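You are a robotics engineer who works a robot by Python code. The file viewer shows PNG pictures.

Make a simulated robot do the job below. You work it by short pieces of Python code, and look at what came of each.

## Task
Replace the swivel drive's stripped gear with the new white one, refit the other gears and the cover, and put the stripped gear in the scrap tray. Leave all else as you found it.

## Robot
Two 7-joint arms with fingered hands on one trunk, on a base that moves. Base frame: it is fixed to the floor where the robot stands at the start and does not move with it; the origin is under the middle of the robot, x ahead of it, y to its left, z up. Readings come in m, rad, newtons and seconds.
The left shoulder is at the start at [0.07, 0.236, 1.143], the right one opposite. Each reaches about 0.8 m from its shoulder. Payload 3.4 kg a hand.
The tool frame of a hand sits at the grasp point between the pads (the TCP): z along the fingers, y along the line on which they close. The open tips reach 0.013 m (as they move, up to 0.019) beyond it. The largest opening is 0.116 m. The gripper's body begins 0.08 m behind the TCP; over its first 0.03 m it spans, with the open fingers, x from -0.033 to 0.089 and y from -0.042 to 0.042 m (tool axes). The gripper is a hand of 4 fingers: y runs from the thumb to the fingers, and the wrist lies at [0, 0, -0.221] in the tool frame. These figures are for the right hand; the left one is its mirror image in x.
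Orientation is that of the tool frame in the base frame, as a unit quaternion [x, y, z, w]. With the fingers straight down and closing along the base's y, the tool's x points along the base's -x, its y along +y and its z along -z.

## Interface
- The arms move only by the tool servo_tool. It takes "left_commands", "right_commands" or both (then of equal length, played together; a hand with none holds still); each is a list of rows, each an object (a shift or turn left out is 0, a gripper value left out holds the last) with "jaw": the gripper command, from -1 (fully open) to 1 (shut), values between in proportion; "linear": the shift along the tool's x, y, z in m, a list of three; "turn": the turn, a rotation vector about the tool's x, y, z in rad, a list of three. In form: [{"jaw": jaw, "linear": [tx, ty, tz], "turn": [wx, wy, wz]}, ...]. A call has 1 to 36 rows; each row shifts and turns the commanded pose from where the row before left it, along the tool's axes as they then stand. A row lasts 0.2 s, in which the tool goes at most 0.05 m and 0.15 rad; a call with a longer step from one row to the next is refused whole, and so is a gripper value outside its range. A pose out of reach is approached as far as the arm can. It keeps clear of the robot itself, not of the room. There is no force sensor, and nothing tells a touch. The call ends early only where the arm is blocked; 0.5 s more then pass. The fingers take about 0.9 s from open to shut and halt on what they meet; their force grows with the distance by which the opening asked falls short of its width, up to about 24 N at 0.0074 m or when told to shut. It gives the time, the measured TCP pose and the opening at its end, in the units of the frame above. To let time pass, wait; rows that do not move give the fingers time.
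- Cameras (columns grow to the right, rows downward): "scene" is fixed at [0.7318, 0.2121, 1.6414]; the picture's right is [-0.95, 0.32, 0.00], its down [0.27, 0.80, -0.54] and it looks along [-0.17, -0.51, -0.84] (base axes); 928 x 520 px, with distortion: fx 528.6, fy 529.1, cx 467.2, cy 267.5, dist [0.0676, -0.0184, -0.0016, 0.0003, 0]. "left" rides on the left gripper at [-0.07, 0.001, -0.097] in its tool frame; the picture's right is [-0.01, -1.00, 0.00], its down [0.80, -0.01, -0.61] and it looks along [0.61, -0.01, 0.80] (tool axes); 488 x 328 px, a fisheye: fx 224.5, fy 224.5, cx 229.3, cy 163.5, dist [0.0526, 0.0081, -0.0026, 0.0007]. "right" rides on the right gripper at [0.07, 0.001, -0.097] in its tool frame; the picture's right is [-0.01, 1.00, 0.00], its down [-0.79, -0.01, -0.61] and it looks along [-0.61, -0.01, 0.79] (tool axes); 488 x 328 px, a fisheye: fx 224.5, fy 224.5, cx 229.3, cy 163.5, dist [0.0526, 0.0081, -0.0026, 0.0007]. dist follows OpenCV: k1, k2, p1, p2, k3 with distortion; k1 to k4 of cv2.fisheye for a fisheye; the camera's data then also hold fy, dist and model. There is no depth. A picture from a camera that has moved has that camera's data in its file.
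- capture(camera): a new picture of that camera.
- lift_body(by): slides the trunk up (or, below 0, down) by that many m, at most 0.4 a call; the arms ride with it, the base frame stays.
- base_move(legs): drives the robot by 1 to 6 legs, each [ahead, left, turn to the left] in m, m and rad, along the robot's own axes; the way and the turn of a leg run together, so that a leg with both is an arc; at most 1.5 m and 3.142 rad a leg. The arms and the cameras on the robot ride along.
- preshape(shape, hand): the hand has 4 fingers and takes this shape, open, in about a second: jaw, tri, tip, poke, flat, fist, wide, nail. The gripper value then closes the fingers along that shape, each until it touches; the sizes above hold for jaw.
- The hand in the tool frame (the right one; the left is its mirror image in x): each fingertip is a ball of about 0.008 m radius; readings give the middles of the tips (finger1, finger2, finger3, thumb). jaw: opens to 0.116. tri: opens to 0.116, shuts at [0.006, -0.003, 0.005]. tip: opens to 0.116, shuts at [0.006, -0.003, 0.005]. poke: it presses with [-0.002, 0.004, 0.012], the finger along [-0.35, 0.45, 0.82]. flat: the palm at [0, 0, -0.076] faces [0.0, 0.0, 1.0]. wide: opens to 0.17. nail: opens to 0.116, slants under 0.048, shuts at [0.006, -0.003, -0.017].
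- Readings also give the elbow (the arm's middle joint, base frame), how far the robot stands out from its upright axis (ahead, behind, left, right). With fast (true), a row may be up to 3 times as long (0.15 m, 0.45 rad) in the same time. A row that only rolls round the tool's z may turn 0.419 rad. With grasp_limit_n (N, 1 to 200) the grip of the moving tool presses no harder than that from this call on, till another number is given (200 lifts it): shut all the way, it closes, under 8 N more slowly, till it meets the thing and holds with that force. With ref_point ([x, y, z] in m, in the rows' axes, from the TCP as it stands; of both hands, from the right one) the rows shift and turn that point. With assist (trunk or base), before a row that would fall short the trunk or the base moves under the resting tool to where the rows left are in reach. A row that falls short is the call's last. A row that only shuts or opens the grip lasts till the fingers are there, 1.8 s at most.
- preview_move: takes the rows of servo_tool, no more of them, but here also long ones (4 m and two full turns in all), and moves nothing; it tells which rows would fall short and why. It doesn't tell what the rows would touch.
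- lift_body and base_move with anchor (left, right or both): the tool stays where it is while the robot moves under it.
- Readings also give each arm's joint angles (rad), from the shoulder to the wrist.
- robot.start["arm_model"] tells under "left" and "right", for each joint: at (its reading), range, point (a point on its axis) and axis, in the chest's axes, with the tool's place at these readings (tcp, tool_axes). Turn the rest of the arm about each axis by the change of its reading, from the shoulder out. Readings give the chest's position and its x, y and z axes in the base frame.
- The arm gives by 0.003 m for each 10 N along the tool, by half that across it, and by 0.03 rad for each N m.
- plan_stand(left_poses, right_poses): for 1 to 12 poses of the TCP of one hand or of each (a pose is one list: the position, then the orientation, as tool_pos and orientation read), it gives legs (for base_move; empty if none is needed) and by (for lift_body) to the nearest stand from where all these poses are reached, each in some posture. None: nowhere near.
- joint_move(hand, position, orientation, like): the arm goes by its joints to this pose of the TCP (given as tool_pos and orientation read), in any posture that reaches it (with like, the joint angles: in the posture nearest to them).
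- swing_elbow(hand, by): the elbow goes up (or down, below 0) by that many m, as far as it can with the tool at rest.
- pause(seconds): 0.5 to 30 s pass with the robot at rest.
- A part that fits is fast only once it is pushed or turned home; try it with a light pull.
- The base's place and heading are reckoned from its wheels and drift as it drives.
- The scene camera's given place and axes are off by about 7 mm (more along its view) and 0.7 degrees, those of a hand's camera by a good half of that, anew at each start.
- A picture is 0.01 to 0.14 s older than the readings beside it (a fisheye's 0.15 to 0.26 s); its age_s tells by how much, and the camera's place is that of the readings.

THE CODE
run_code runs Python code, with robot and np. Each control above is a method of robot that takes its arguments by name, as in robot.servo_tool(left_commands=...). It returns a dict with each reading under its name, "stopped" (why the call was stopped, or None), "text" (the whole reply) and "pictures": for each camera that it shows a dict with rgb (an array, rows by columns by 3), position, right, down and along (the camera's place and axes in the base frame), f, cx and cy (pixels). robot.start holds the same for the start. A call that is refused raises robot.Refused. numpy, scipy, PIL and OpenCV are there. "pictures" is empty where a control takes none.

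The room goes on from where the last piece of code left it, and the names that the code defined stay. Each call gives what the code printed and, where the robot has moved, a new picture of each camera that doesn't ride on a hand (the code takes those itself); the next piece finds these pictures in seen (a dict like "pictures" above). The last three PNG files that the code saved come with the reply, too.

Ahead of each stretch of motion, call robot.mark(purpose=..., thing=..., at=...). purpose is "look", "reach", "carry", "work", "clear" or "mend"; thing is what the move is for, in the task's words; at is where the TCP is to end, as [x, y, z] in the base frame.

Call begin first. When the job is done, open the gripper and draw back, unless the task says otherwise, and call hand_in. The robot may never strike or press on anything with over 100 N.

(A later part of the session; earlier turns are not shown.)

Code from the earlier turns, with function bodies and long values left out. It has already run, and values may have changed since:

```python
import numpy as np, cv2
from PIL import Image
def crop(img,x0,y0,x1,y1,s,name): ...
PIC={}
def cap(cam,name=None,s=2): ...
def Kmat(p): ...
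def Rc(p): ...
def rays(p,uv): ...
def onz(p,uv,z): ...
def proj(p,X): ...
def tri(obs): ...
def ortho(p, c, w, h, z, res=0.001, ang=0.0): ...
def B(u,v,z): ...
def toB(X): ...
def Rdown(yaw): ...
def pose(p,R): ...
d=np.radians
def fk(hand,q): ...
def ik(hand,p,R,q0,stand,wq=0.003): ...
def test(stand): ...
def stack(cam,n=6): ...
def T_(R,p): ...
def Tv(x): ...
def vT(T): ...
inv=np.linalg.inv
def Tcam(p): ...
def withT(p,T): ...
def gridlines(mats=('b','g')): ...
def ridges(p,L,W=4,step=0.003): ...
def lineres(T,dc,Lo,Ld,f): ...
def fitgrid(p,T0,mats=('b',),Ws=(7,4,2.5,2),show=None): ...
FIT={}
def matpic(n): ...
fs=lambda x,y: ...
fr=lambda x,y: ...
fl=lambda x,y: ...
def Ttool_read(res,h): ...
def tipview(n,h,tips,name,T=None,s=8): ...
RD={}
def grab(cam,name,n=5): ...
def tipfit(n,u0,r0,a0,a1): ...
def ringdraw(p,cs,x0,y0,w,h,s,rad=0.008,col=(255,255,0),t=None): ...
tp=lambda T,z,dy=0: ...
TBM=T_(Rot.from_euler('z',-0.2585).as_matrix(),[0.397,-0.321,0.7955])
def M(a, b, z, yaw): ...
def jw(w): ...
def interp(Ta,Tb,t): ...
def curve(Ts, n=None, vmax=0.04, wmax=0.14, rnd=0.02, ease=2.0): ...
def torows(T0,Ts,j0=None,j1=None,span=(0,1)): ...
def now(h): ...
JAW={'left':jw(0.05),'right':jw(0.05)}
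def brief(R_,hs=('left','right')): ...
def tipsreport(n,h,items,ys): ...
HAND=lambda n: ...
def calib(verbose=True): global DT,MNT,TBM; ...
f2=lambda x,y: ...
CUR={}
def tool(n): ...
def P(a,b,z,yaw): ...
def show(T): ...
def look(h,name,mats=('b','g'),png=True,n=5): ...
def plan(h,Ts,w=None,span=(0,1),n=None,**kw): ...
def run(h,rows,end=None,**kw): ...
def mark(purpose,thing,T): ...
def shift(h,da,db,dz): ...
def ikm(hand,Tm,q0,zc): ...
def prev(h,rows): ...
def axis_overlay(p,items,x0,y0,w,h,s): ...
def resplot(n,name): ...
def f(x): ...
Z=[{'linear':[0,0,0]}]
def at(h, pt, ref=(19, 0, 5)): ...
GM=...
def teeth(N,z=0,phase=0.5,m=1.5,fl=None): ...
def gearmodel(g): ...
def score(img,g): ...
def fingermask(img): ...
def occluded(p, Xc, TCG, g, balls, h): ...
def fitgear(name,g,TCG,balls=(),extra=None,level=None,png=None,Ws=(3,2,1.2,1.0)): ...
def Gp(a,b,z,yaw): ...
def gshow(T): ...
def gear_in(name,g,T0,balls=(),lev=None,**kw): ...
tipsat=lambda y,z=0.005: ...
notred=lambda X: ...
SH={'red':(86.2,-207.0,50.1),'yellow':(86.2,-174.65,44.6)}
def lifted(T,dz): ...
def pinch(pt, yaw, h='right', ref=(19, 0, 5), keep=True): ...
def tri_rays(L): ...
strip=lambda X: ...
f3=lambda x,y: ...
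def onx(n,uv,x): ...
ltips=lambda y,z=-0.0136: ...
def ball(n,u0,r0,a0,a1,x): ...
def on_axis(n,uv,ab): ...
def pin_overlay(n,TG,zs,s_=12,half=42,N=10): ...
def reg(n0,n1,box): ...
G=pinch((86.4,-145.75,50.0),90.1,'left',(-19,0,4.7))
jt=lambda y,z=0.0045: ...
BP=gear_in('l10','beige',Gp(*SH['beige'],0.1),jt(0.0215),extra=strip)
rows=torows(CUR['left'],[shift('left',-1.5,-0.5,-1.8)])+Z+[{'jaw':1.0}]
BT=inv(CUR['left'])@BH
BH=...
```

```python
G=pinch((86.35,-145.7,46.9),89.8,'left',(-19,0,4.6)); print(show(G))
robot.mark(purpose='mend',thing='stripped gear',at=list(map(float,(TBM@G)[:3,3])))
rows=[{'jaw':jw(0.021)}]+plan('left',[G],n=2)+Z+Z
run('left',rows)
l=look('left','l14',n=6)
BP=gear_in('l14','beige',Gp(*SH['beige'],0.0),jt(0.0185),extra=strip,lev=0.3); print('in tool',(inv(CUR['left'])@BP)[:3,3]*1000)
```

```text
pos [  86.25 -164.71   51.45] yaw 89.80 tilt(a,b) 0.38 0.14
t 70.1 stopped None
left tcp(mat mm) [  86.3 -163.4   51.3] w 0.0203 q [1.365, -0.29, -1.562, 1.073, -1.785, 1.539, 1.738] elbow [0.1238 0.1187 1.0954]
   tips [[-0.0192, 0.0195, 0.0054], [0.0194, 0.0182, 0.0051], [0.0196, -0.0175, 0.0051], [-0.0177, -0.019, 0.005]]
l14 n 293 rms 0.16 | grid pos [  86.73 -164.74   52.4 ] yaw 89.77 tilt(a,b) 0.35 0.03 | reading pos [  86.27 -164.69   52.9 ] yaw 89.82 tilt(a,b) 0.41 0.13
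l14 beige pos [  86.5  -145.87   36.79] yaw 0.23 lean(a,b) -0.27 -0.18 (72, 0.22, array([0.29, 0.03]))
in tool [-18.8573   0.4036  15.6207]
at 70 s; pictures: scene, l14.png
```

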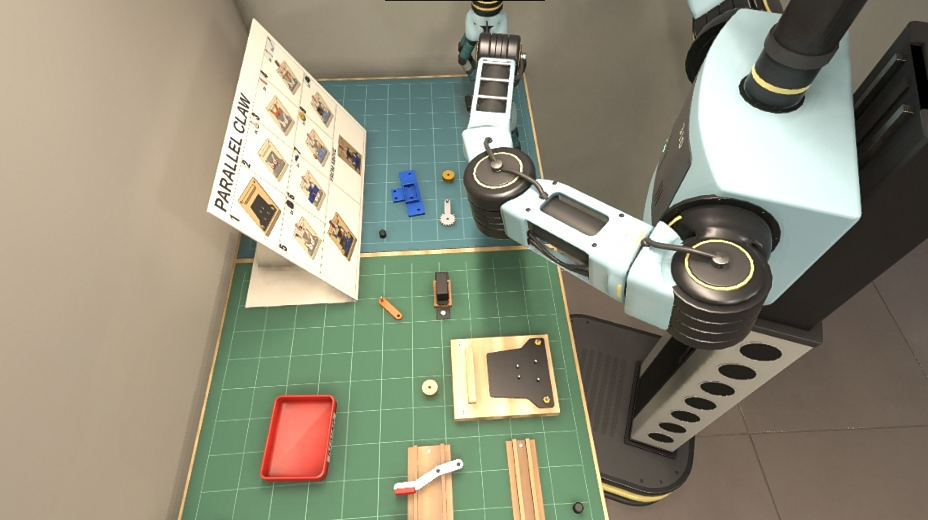

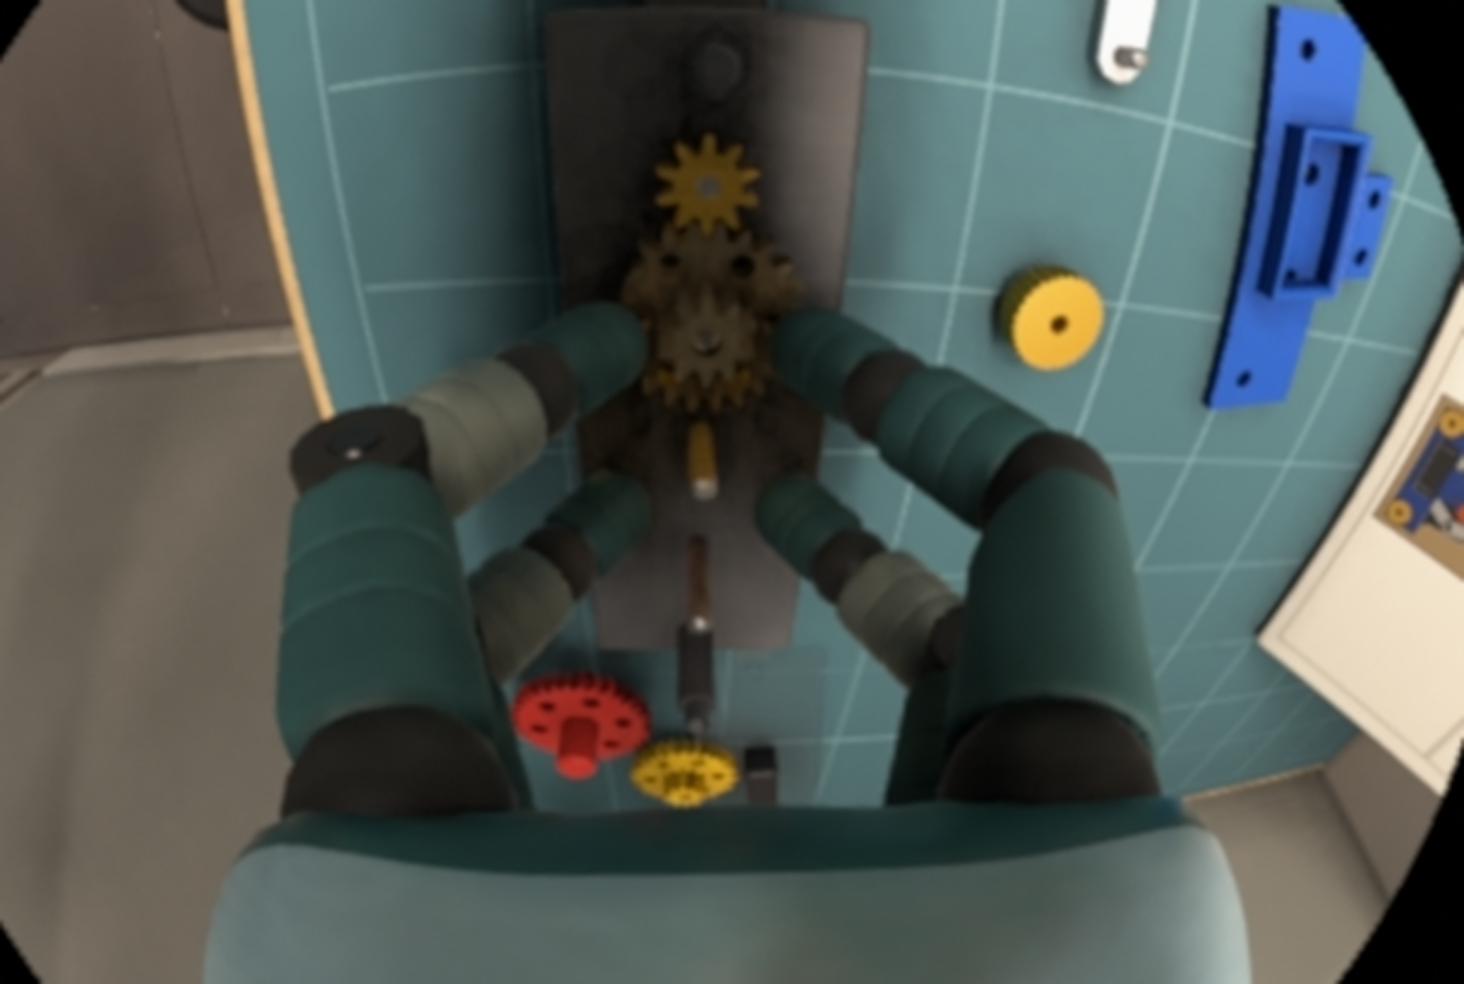

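```python
run('left',[{'jaw':1.0}],grasp_limit_n=1)
l=look('left','l15',n=4,png=False)
run('left',torows(CUR['left'],[shift('left',-0.3,0,-2.5)])+Z)
l=look('left','l16',n=6)
BH=gear_in('l16','beige',BP,jt(0.0155),extra=strip,lev=0.3); BT=inv(CUR['left'])@BH; print('in tool',BT[:3,3]*1000)
```

```text
t 71.4 stopped None
left tcp(mat mm) [  86.2 -163.4   51.3] w 0.0087 q [1.365, -0.29, -1.562, 1.073, -1.785, 1.539, 1.738] elbow [0.1238 0.1187 1.0954]
   tips [[-0.0187, 0.0163, 0.0055], [0.0193, 0.0072, 0.0048], [0.0185, -0.0068, 0.004], [-0.0179, -0.014, 0.0048]]
l15 n 287 rms 0.16 | grid pos [  86.72 -164.5    52.  ] yaw 89.75 tilt(a,b) 0.37 0.08 | reading pos [  86.24 -164.65   52.87] yaw 89.81 tilt(a,b) 0.40 0.15
t 71.9 stopped None
left tcp(mat mm) [  85.1 -163.9   48.8] w 0.0087 q [1.363, -0.288, -1.564, 1.075, -1.785, 1.538, 1.738] elbow [0.1248 0.1195 1.0911]
   tips [[-0.0187, 0.0163, 0.0055], [0.0193, 0.0072, 0.0048], [0.0195, -0.0079, 0.0035], [-0.0179, -0.014, 0.0048]]
l16 n 303 rms 0.16 | grid pos [  86.81 -164.44   51.68] yaw 89.74 tilt(a,b) 0.36 0.05 | reading pos [  86.35 -164.97   50.66] yaw 89.77 tilt(a,b) 0.46 0.08
l16 beige pos [  86.15 -145.92   36.64] yaw -0.33 lean(a,b) -0.08 -0.16 (79, 0.19, array([0.3 , 0.07]))
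in tool [-18.5034   0.84    15.0572]
at 72 s; pictures: scene, l16.png
```

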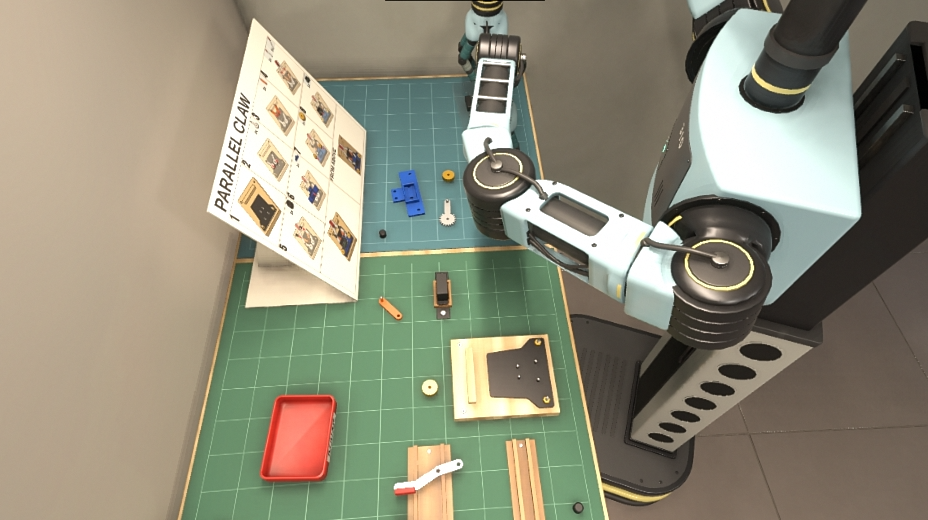

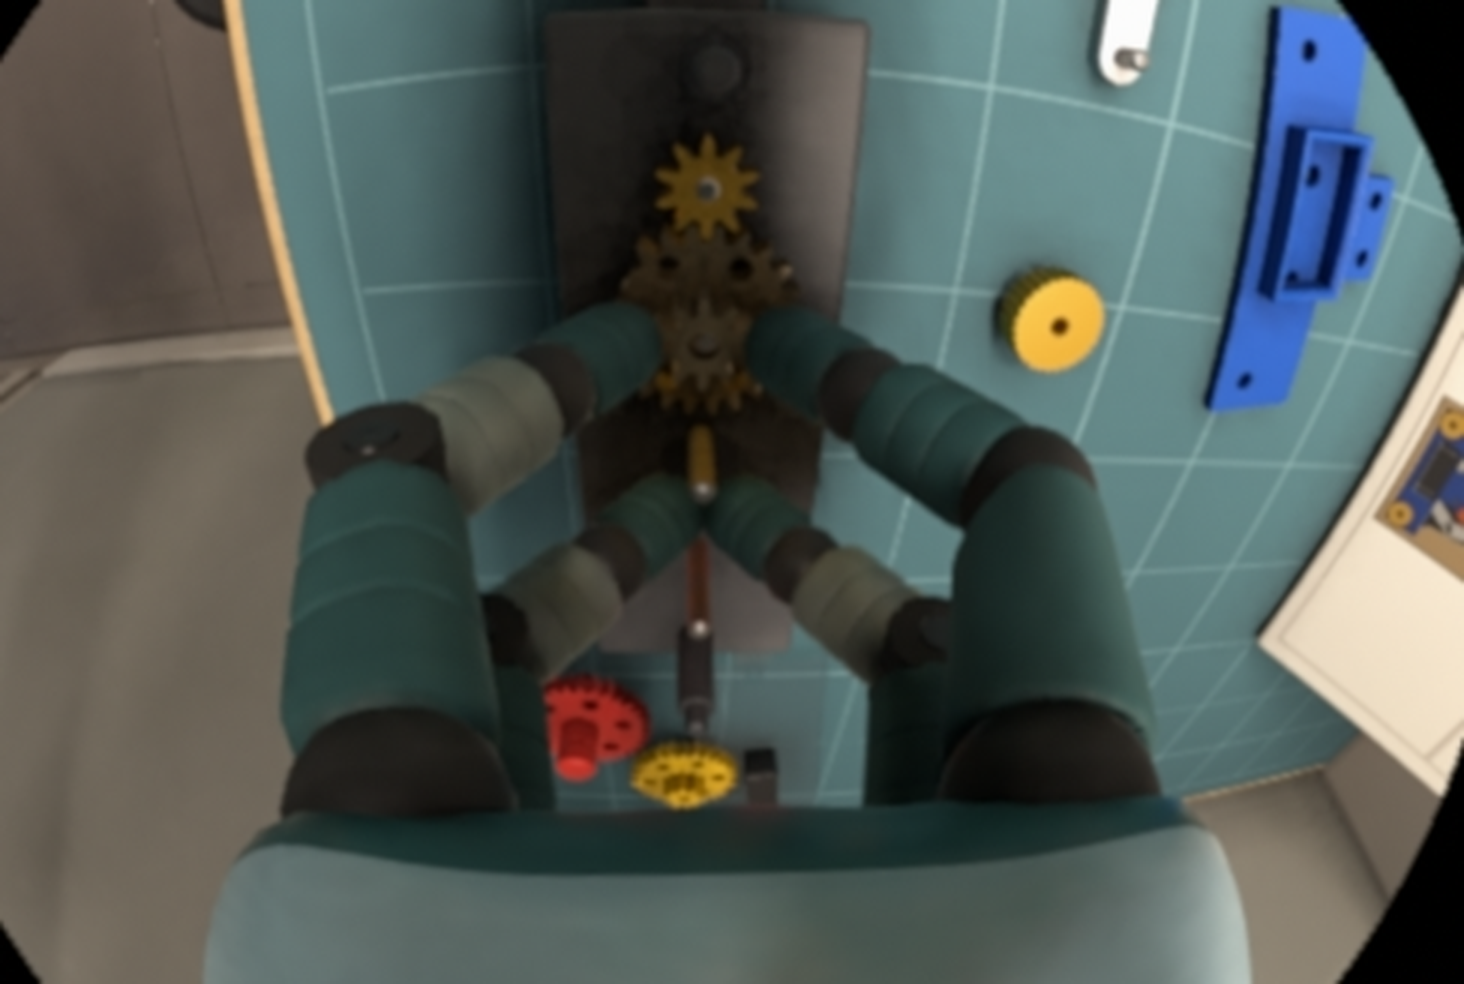

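```python
mark('carry','stripped gear',P(80,76,21,90))
run('left',torows(CUR['left'],[shift('left',0,0,z) for z in (6,11.5)]))
l=look('left','l17',n=5)
def trygear(n,g,T0s,balls,**kw):
    best=None
    for T0 in T0s:
        try:
            Tc=FIT[n][0]; lev=kw.get('lev'); level=None if lev is None else (Tc[2,:3].copy(),d(lev))
            T,q=fitgear(n,g,inv(Tc)@T0,balls,extra=kw.get('extra'),level=level)
            sc=q[0]/(0.1+q[1])
            if np.isfinite(sc) and q[0]>20 and (best is None or sc>best[0]): best=(sc,Tc@T,q)
        except Exception as e: pass
    if best: print(n,g,gshow(best[1]),best[2],'in tool',np.round((inv(tool(n))@best[1])[:3,3]*1000,2)); return best[1]
import warnings; warnings.filterwarnings('ignore')
T=trygear('l17','beige',[Gp(86.3,-145.8,z,0) for z in np.arange(37,48,1.5)],jt(0.0155),extra=strip,lev=0.5)
```

```text
t 72.8 stopped None
left tcp(mat mm) [  85.1 -162.7   60.3] w 0.0085 q [1.381, -0.284, -1.55, 1.089, -1.777, 1.555, 1.745] elbow [0.1246 0.1148 1.0982]
   tips [[-0.019, 0.0152, 0.0039], [0.0193, 0.0072, 0.0048], [0.0195, -0.0079, 0.0035], [-0.0181, -0.0122, 0.0039]]
l17 n 323 rms 0.17 | grid pos [  86.43 -163.89   58.53] yaw 89.71 tilt(a,b) 0.34 0.04 | reading pos [  85.47 -163.94   60.06] yaw 89.76 tilt(a,b) 0.42 0.07
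l17 beige pos [  86.21 -145.68   42.63] yaw -0.01 lean(a,b) -1.90 1.05 (77, 0.2, array([0.27, 0.13])) in tool [-18.19   0.41  15.91]
at 73 s; pictures: scene, l17.png
```

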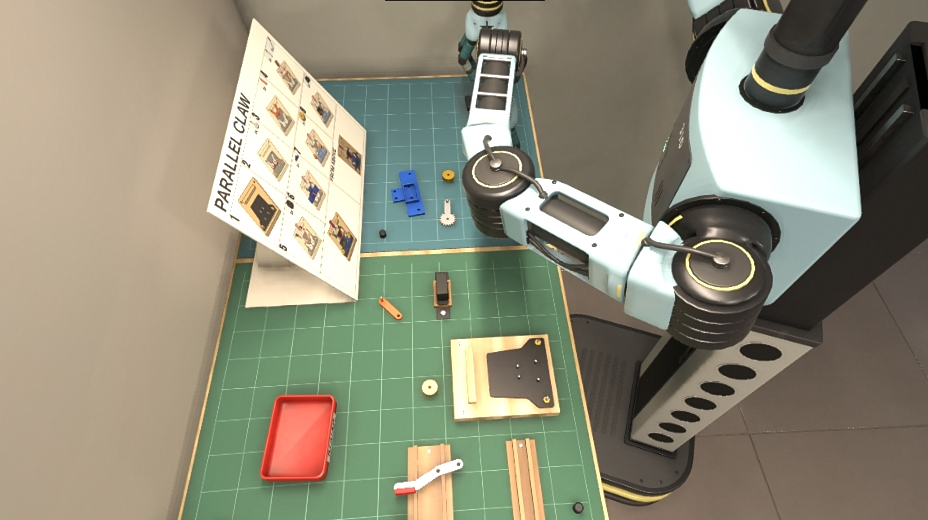

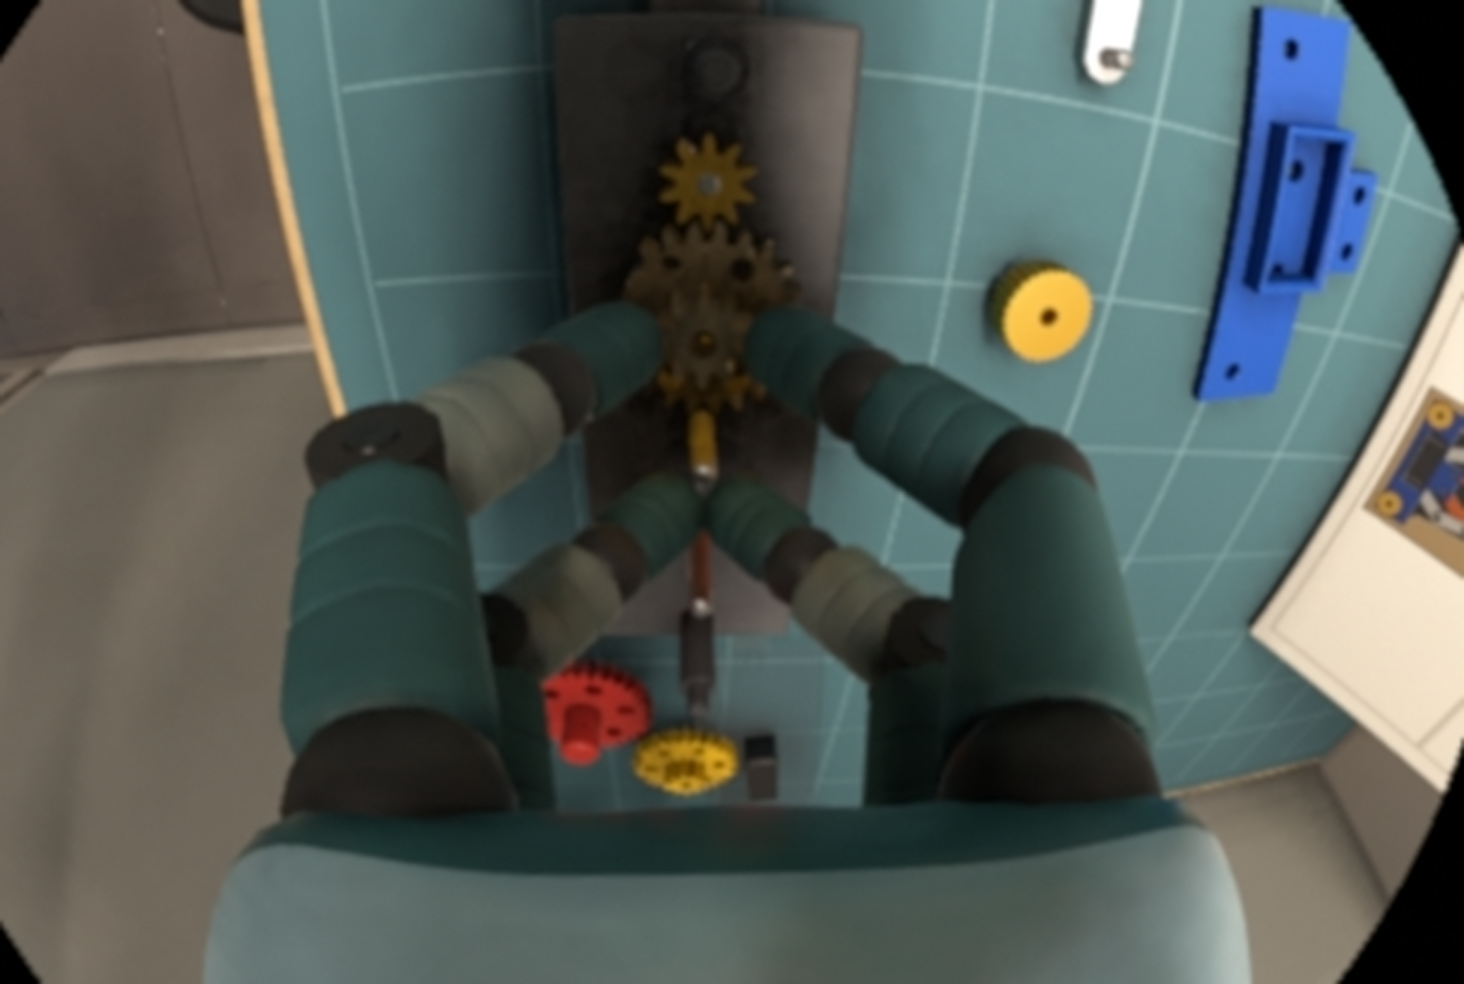

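```python
run('left',Z)
l=look('left','l18',n=5)
T=trygear('l18','beige',[Gp(86.3,-145.8,z,0) for z in np.arange(37,48,1.5)],jt(0.014),extra=strip,lev=0.5)
for n in ('l15','l17','l18'):
    print(n,'vs l16: +y finger',reg('l16',n,(165,112,215,140)),'-y finger',reg('l16',n,(255,112,305,140)))
```

```text
t 73.0 stopped None
left tcp(mat mm) [  85.2 -162.9   60.5] w 0.0079 q [1.381, -0.284, -1.55, 1.089, -1.775, 1.555, 1.745] elbow [0.1246 0.1148 1.0982]
   tips [[-0.0189, 0.0143, 0.0039], [0.0193, 0.0072, 0.0048], [0.0195, -0.0079, 0.0035], [-0.0181, -0.0122, 0.0039]]
l18 n 333 rms 0.16 | grid pos [  86.46 -163.61   60.59] yaw 89.72 tilt(a,b) 0.35 0.05 | reading pos [  85.44 -164.12   60.24] yaw 89.78 tilt(a,b) 0.42 0.10
l18 beige pos [  86.22 -146.     41.69] yaw 0.29 lean(a,b) -2.11 0.33 (59, 0.24, array([0.13, 0.15])) in tool [-17.59   0.45  18.91]
l15 vs l16: +y finger [-0.84 -0.27] -y finger [ 1.14 -0.24]
l17 vs l16: +y finger [0.11 0.1 ] -y finger [-0.04  0.11]
l18 vs l16: +y finger [1.85 0.15] -y finger [-1.42  0.05]
at 73 s; pictures: scene, l18.png
```

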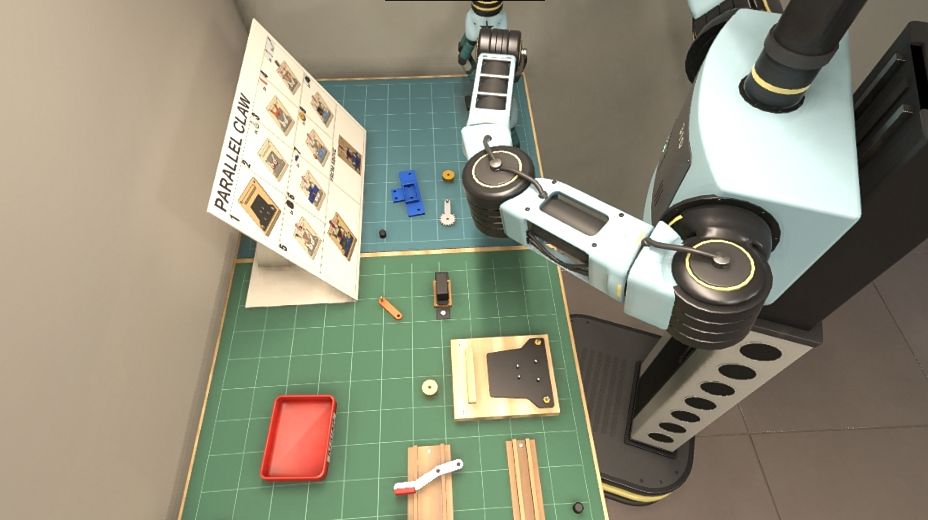

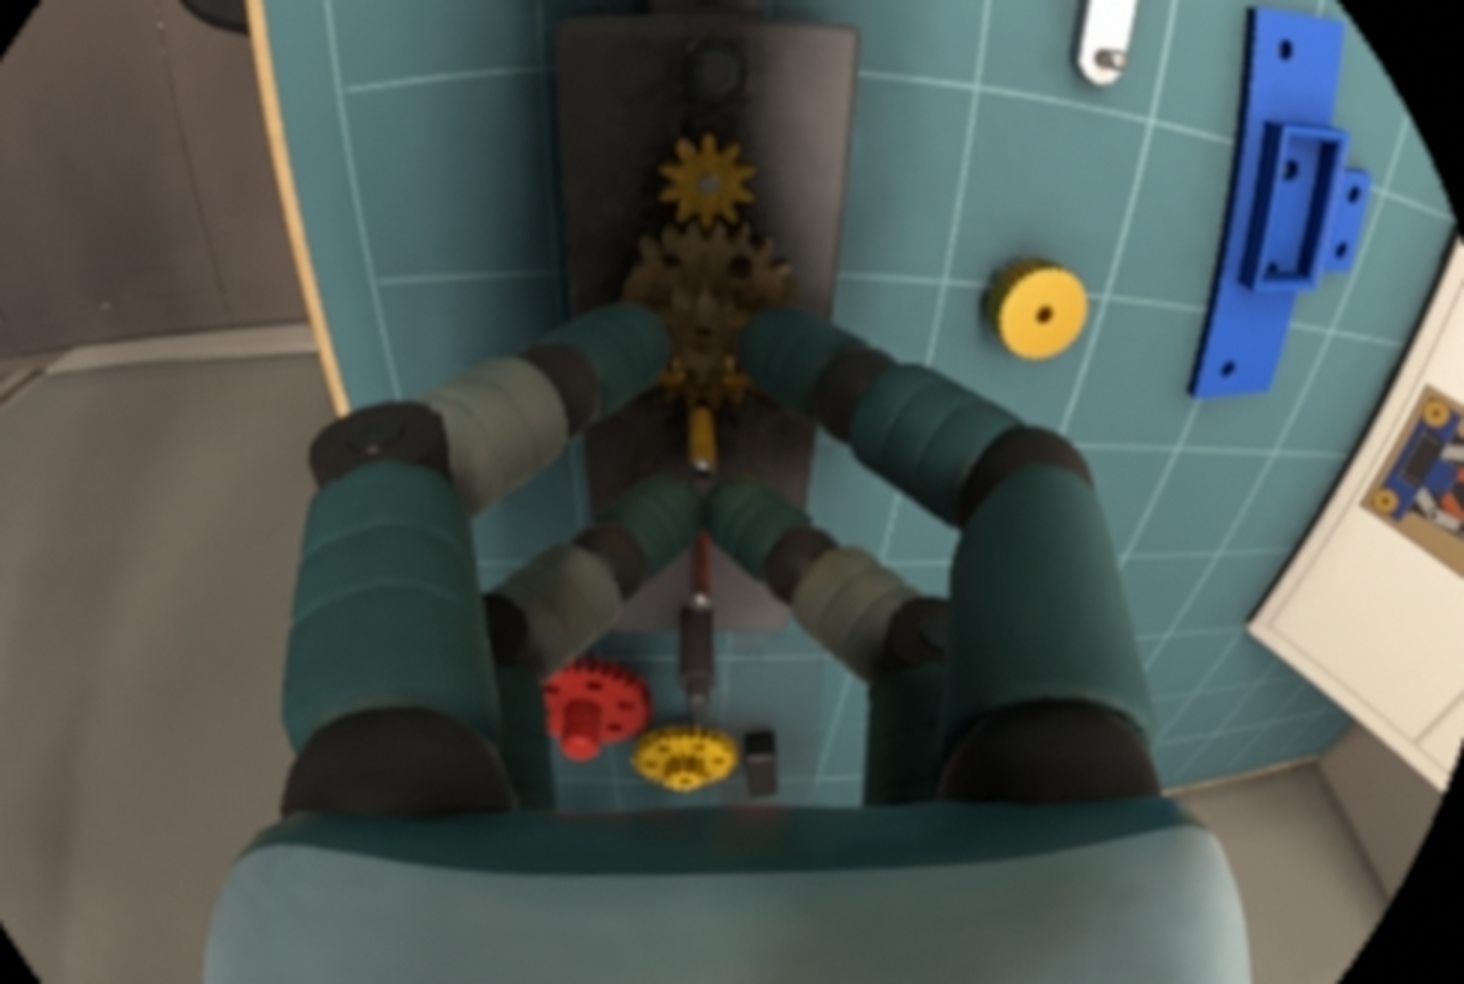

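```python
for k in (19,20):
    run('left',Z)
    l=look('left','l%d'%k,n=5,png=False)
    T=trygear('l%d'%k,'beige',[Gp(86.3,-145.8,z,0) for z in np.arange(37,45,1.5)],jt(0.013),extra=strip,lev=0.5)
    print('vs l16: +y finger',reg('l16','l%d'%k,(165,112,215,140)),'-y finger',reg('l16','l%d'%k,(255,112,305,140)))
def tile(n,x0=195,y0=45,w=80,h=110,s=4):
    im=cv2.resize(PIC[n]['rgb'][y0:y0+h,x0:x0+w],None,fx=s,fy=s,interpolation=cv2.INTER_CUBIC).astype(float); return np.clip(255*(im/110)**0.8,0,255).astype(np.uint8)
Image.fromarray(np.hstack([tile(n) for n in ('l16','l17','l18','l19','l20')])).save('a.png')
```

```text
t 73.3 stopped None
left tcp(mat mm) [  85.  -163.    60.8] w 0.0079 q [1.381, -0.286, -1.55, 1.087, -1.775, 1.555, 1.745] elbow [0.1246 0.1148 1.0982]
   tips [[-0.0189, 0.0143, 0.0039], [0.0193, 0.0072, 0.0048], [0.0195, -0.0079, 0.0035], [-0.0181, -0.0122, 0.0039]]
l19 n 327 rms 0.17 | grid pos [  86.3  -163.98   60.85] yaw 89.76 tilt(a,b) 0.38 0.15 | reading pos [  85.3  -164.27   60.54] yaw 89.78 tilt(a,b) 0.43 0.10
l19 beige pos [  86.12 -145.6    42.96] yaw 0.23 lean(a,b) -1.68 0.19 (73, 0.23, array([0.31, 0.13])) in tool [-18.33   0.38  17.93]
vs l16: +y finger [2.33 0.19] -y finger [-1.67  0.04]
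t 73.6 stopped None
left tcp(mat mm) [  85.  -163.1   60.8] w 0.0079 q [1.381, -0.286, -1.55, 1.087, -1.775, 1.555, 1.745] elbow [0.1246 0.1148 1.0982]
   tips [[-0.0189, 0.0143, 0.0039], [0.0193, 0.0072, 0.0048], [0.0195, -0.0079, 0.0035], [-0.0181, -0.0122, 0.0039]]
l20 n 321 rms 0.18 | grid pos [  86.3  -164.03   61.  ] yaw 89.76 tilt(a,b) 0.38 0.13 | reading pos [  85.32 -164.37   60.53] yaw 89.78 tilt(a,b) 0.43 0.10
l20 beige pos [  86.09 -145.27   43.59] yaw 0.13 lean(a,b) -1.79 -0.09 (63, 0.23, array([0.43, 0.12])) in tool [-18.71   0.4   17.46]
vs l16: +y finger [2.59 0.26] -y finger [-1.84  0.01]
at 74 s; pictures: scene, a.png
```

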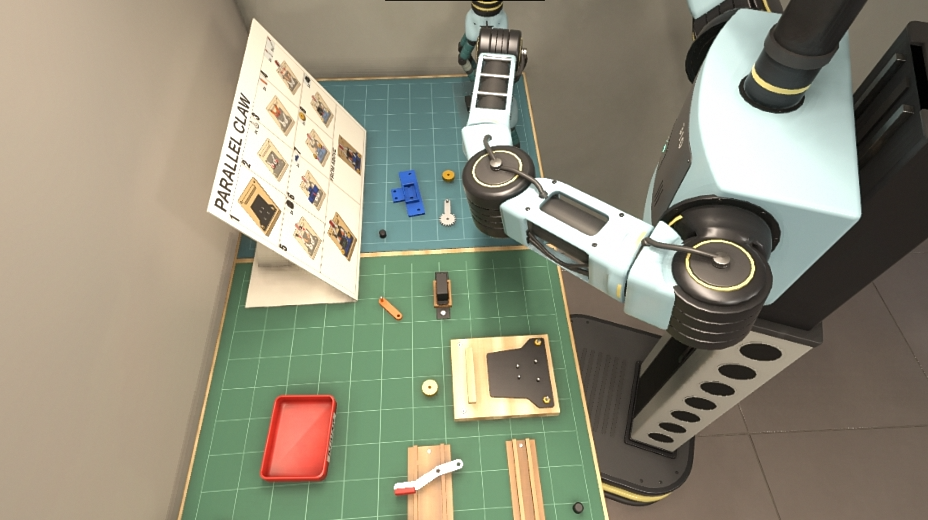

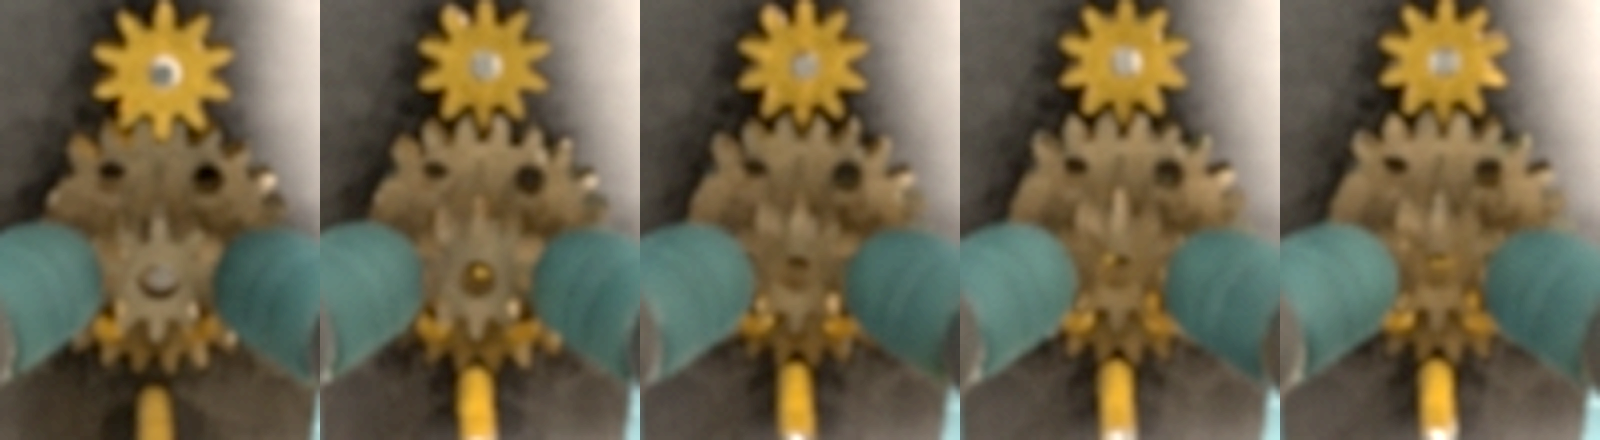

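```python
robot.mark(purpose='mend',thing='stripped gear',at=list(map(float,(TBM@P(86.4,-164.5,51,90))[:3,3])))
run('left',torows(CUR['left'],[shift('left',0.1,-0.5,-6),shift('left',0.1,-0.5,-11.3)])+Z+Z+Z,grasp_limit_n=4)
l=look('left','l21',n=6,png=False)
T=trygear('l21','beige',[Gp(86.3,-145.8,z,0) for z in (37,38.5)],jt(0.015),extra=strip,lev=0.5)
print('vs l16: +y finger',reg('l16','l21',(165,112,215,140)),'-y finger',reg('l16','l21',(255,112,305,140)))
Image.fromarray(np.hstack([tile(n,s=5) for n in ('l16','l21')])).save('a.png')
```

```text
t 74.7 stopped None
left tcp(mat mm) [  84.7 -163.3   55.1] w 0.0081 q [1.372, -0.302, -1.56, 1.054, -1.778, 1.548, 1.73] elbow [0.123  0.1132 1.0943]
   tips [[-0.0188, 0.0098, 0.0023], [0.0184, 0.0066, 0.0041], [0.0185, -0.0071, 0.0033], [-0.0181, -0.01, 0.0033]]
l21 n 321 rms 0.17 | grid pos [  85.92 -164.51   55.22] yaw 89.67 tilt(a,b) 0.46 0.28 | reading pos [  84.12 -164.77   54.58] yaw 89.63 tilt(a,b) 0.52 0.47
l21 beige pos [  86.07 -145.72   37.05] yaw -1.13 lean(a,b) -0.01 -0.05 (52, 0.16, array([0.36, 0.06])) in tool [-18.7    0.1   18.26]
vs l16: +y finger [-5.28 -3.12] -y finger [-5.57  0.71]
at 75 s; pictures: scene, a.png
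```

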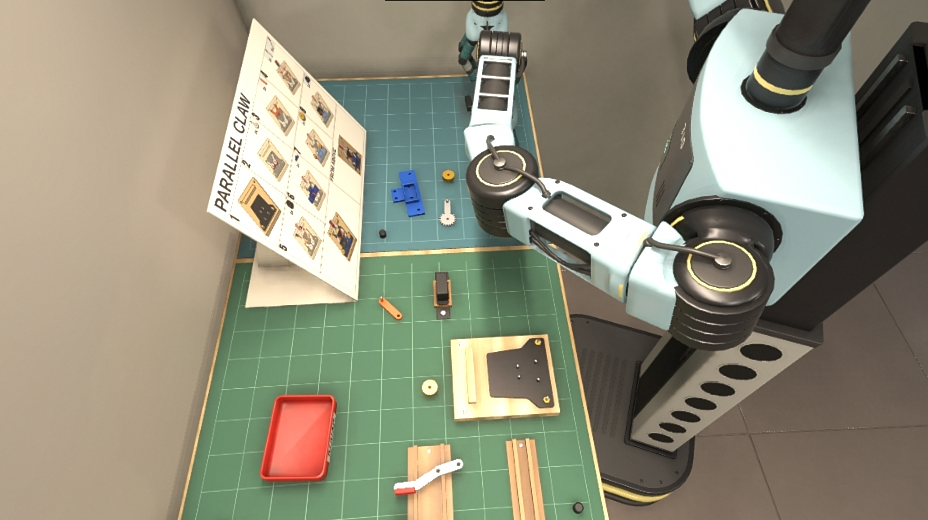

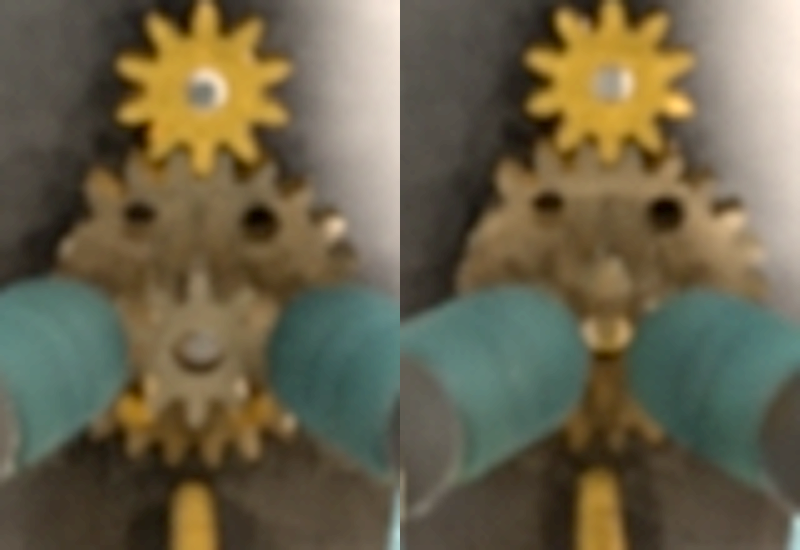

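```python
import inspect
print(GM.keys() if hasattr(GM,'keys') else GM)
print(sorted(PIC.keys()))
print(show(CUR['left']),JAW)
Csave=CUR['left'].copy()
look('left','l40')
s=grab('scene','s40')
Image.fromarray(s['rgb']).resize((928*2,520*2),Image.LANCZOS).save('s40.png')
print(RD['l40']['text'])
```

```text
dict_keys(['red', 'yellow', 'beige', 'white'])
['l0', 'l1', 'l10', 'l11', 'l12', 'l13', 'l14', 'l15', 'l16', 'l17', 'l18', 'l19', 'l2', 'l20', 'l21', 'l3', 'l4', 'l5', 'l6', 'l7', 'l8', 'l9', 'r0', 'r1', 'r10', 'r11', 'r12', 'r13', 'r14', 'r15', 'r16', 'r17', 'r18', 'r19', 'r2', 'r20', 'r21', 'r3', 'r4', 'r5', 'r6', 'r6b', 'r7', 'r8', 'r9', 's0', 's1', 's2', 's3', 's4']
pos [  85.92 -164.51   55.22] yaw 89.67 tilt(a,b) 0.46 0.28 {'left': 1.0, 'right': 0.4137931034482758}
l40 n 322 rms 0.17 | grid pos [  85.93 -164.51   55.23] yaw 89.67 tilt(a,b) 0.45 0.28 | reading pos [  84.12 -164.77   54.58] yaw 89.63 tilt(a,b) 0.52 0.47
taken
at 75 s; pictures: l40.png, s40.png
```

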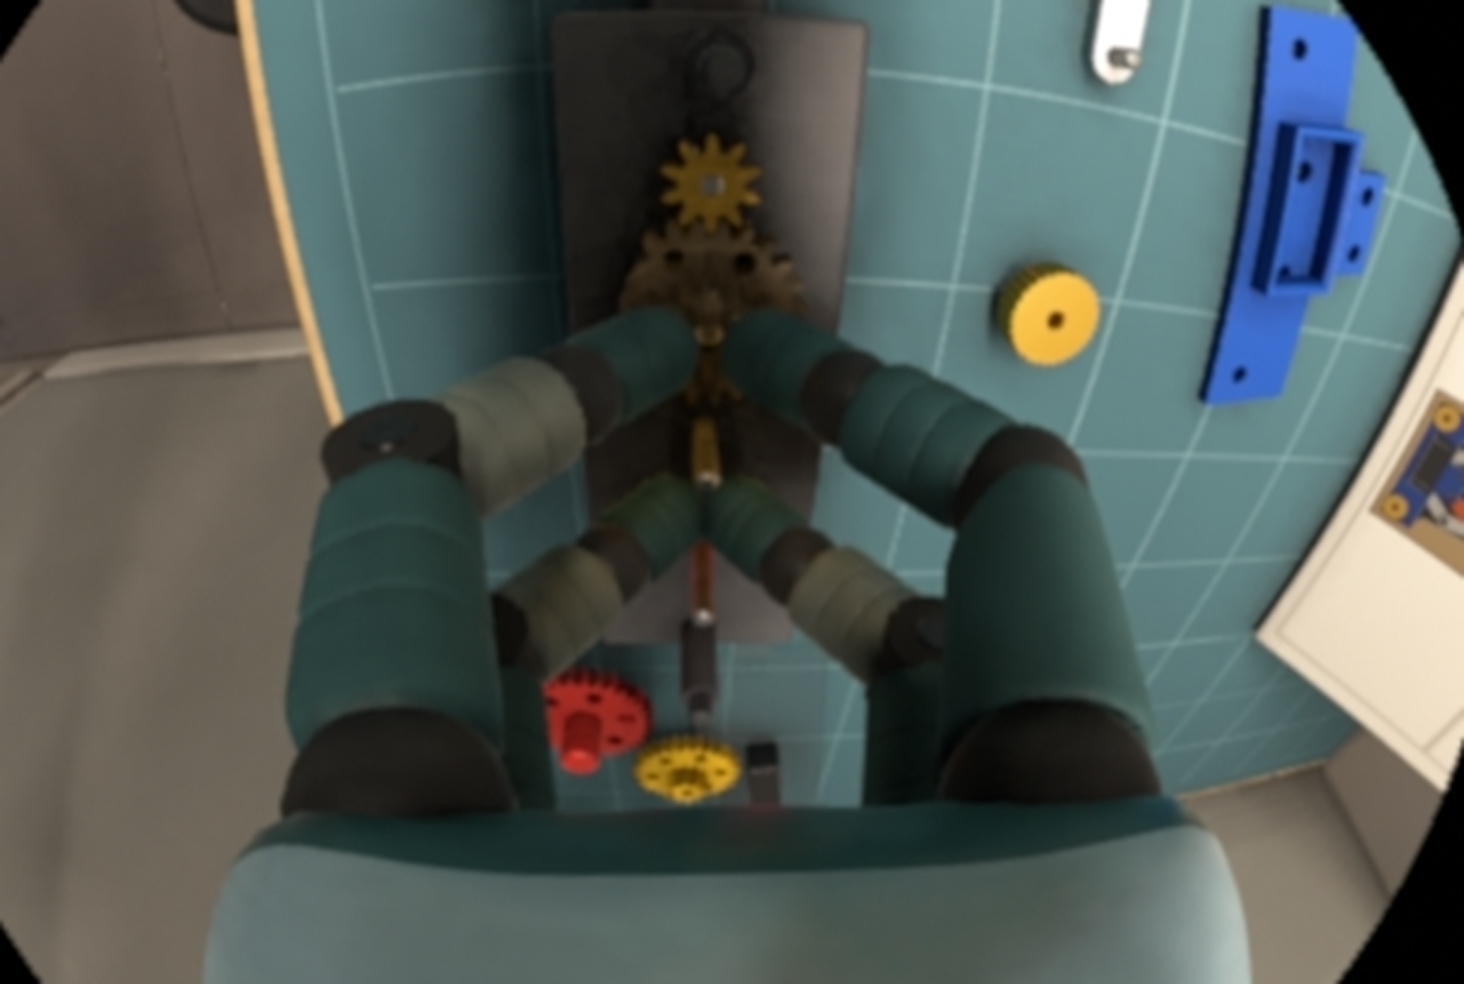

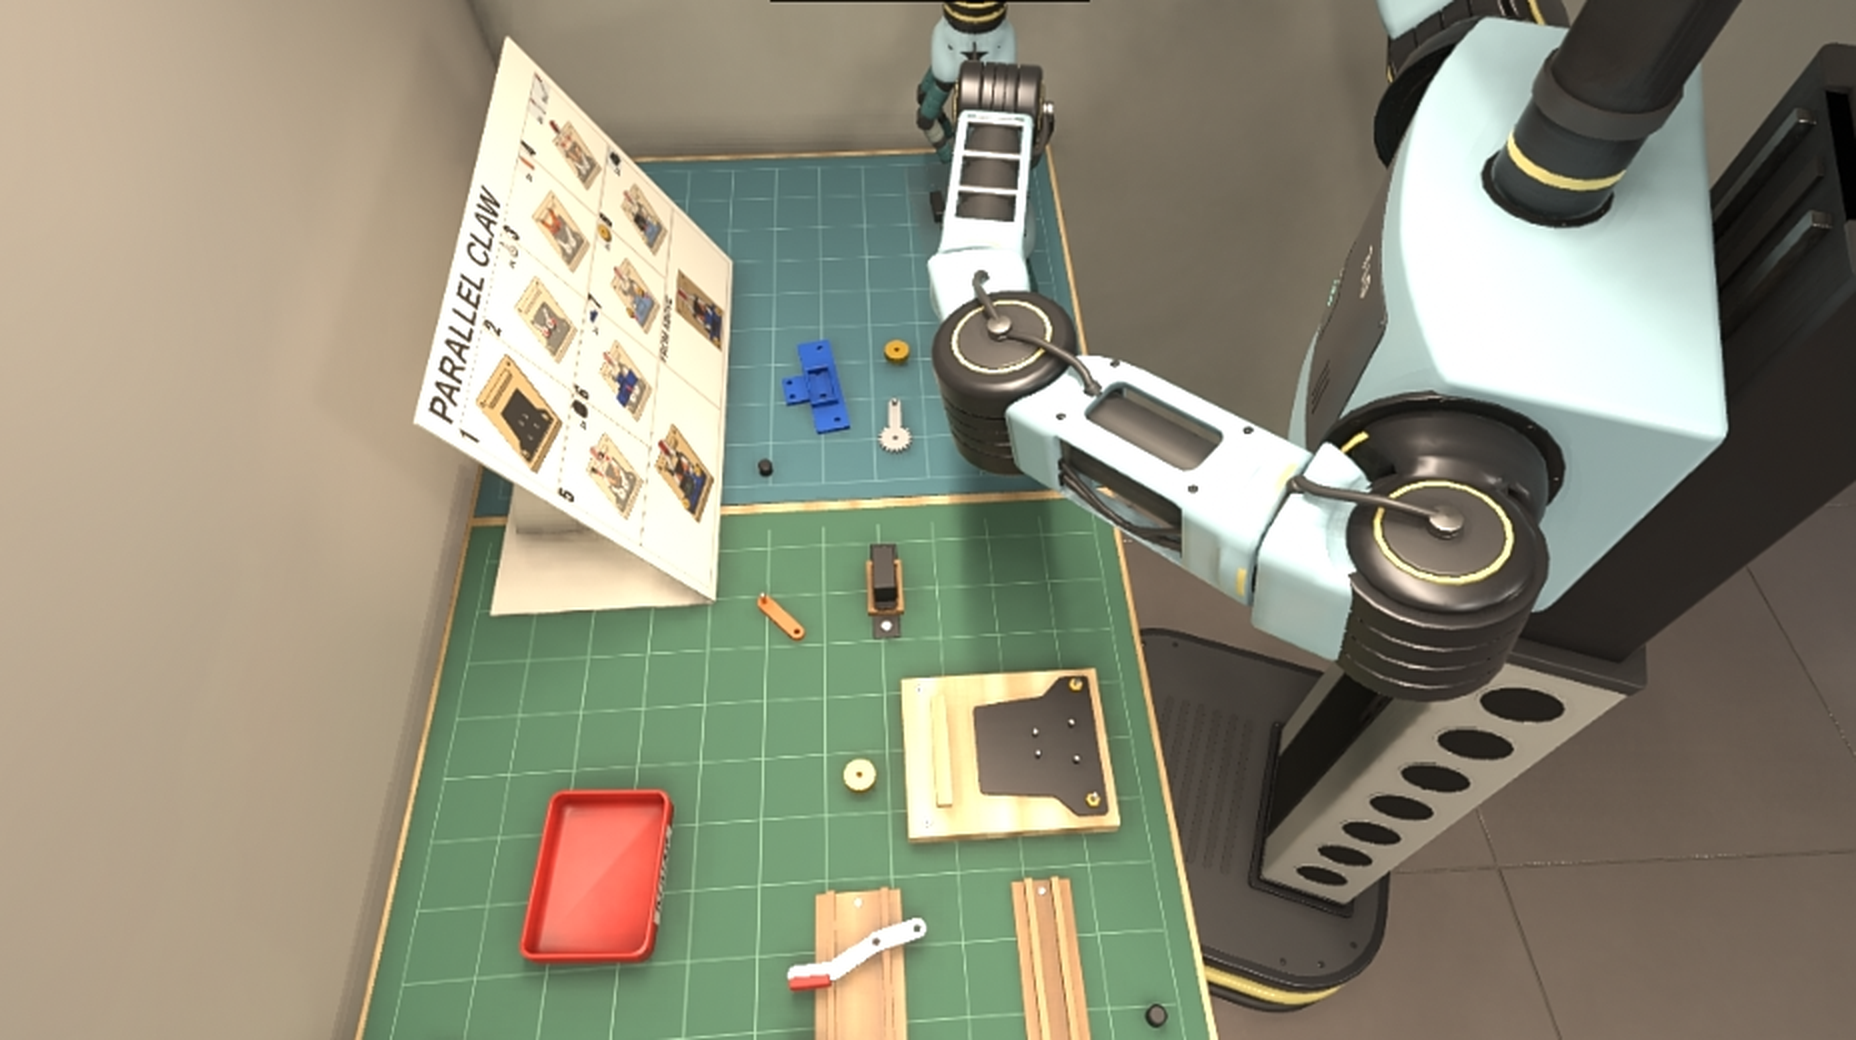

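```python
print(RD['l40'])
tl=[]
for i in range(4,22):
    n=f'l{i}'
    im=cv2.resize(PIC[n]['rgb'][40:190,150:325],None,fx=2,fy=2,interpolation=cv2.INTER_CUBIC).astype(float); im=np.clip(255*(im/140)**0.8,0,255).astype(np.uint8)
    cv2.putText(im,n,(5,20),0,0.7,(255,255,0),2); tl.append(im)
    try: print(n,RD[n].get('t'),show(tool(n)))
    except Exception as e: print(n,e)
Image.fromarray(np.vstack([np.hstack(tl[k:k+6]) for k in (0,6,12)])).save('sheet.png')
print(robot.start['text'][:3000])
print(GM)
```

```text
{'stopped': None, 'text': 'taken', 'taken': ''}
l4 None pos [  88.68 -165.43   28.76] yaw 92.92 tilt(a,b) 0.05 0.09
l5 None pos [  88.18 -165.14   26.1 ] yaw 92.92 tilt(a,b) 0.07 0.15
l6 None pos [  88.78 -165.67   50.64] yaw 92.94 tilt(a,b) 0.06 0.12
l7 None pos [  86.88 -164.69   24.89] yaw 90.98 tilt(a,b) 0.23 0.16
l8 None pos [  87.75 -164.68   22.93] yaw 91.02 tilt(a,b) 0.37 0.21
l9 None pos [  86.6  -164.58   33.64] yaw 90.95 tilt(a,b) 0.29 0.40
l10 None pos [  87.63 -164.25   53.8 ] yaw 89.78 tilt(a,b) 0.41 0.12
l11 None pos [  85.91 -164.92   51.85] yaw 89.74 tilt(a,b) 0.35 0.07
l12 None pos [  85.23 -165.06   51.09] yaw 89.72 tilt(a,b) 0.39 0.16
l13 None pos [  85.82 -165.77   60.91] yaw 89.76 tilt(a,b) 0.38 0.14
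l14 None pos [  86.73 -164.74   52.4 ] yaw 89.77 tilt(a,b) 0.35 0.03
l15 None pos [  86.72 -164.5    52.  ] yaw 89.75 tilt(a,b) 0.37 0.08
l16 None pos [  86.81 -164.44   51.68] yaw 89.74 tilt(a,b) 0.36 0.05
l17 None pos [  86.43 -163.89   58.53] yaw 89.71 tilt(a,b) 0.34 0.04
l18 None pos [  86.46 -163.61   60.59] yaw 89.72 tilt(a,b) 0.35 0.05
l19 None pos [  86.3  -163.98   60.85] yaw 89.76 tilt(a,b) 0.38 0.15
l20 None pos [  86.3  -164.03   61.  ] yaw 89.76 tilt(a,b) 0.38 0.13
l21 None pos [  85.92 -164.51   55.22] yaw 89.67 tilt(a,b) 0.46 0.28
t: 0.0
left_tool_pos: [0.4114, -0.013, 0.9772]
left_orientation: [0.0, 1.0, 0.001, -0.002]
left_grip_width: 0.1161
left_shape: jaw
left_fingertips: [[-0.0184, 0.0662, 0.0055], [0.0192, 0.0662, 0.0045], [0.0193, -0.0659, 0.0044], [-0.0191, -0.0666, 0.0049]]
left_joint angles: [1.41, 0.227, -1.236, 1.703, -1.695, 1.885, -0.14]
left_elbow: [0.3381, 0.27, 1.1078]
right_tool_pos: [0.2761, -0.3855, 0.9831]
right_orientation: [0.0, 1.0, 0.001, -0.001]
right_grip_width: 0.1159
right_shape: jaw
right_fingertips: [[0.0182, 0.0661, 0.0049], [-0.0192, 0.0656, 0.0055], [-0.0192, -0.066, 0.0046], [0.0193, -0.0659, 0.0044]]
right_joint angles: [0.625, 2.3, -0.641, 2.416, 2.056, -1.232, -1.255]
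right_elbow: [-0.0116, -0.4515, 1.2946]
trunk travel left (down, up): [-0.65, 0.29]
robot x, y, heading: [0.001, -0.0016, -0.002]
stands out: [0.507, 0.263, 0.331, 0.526]
chest position: [0.0019, -0.0018, 1.1437]
chest axes: [[1.0, 0.0, -0.0019], [0.0, 1.0, 0.0013], [0.0019, -0.0013, 1.0]]
{'red': {'N': 32, 'rh': 16.1, 'hr': 2.85, 'inner': 6.7, 'ih': 16.5}, 'yellow': {'N': 28, 'rh': 14.4, 'hr': 2.55, 'inner': 9, 'ih': 9}, 'beige': {'N': 24, 'rh': 12.93, 'hr': 2.25, 'inner': 9, 'ih': 9}, 'white': {'N': 24, 'rh': 12.93, 'hr': 2.25, 'inner': 9, 'ih': 9}}
at 75 s; pictures: none, as the robot has not moved
```

View sheet.png

```text
The path sheet.png is not an absolute path, it should start with `/`. Maybe you meant /sheet.png?
```

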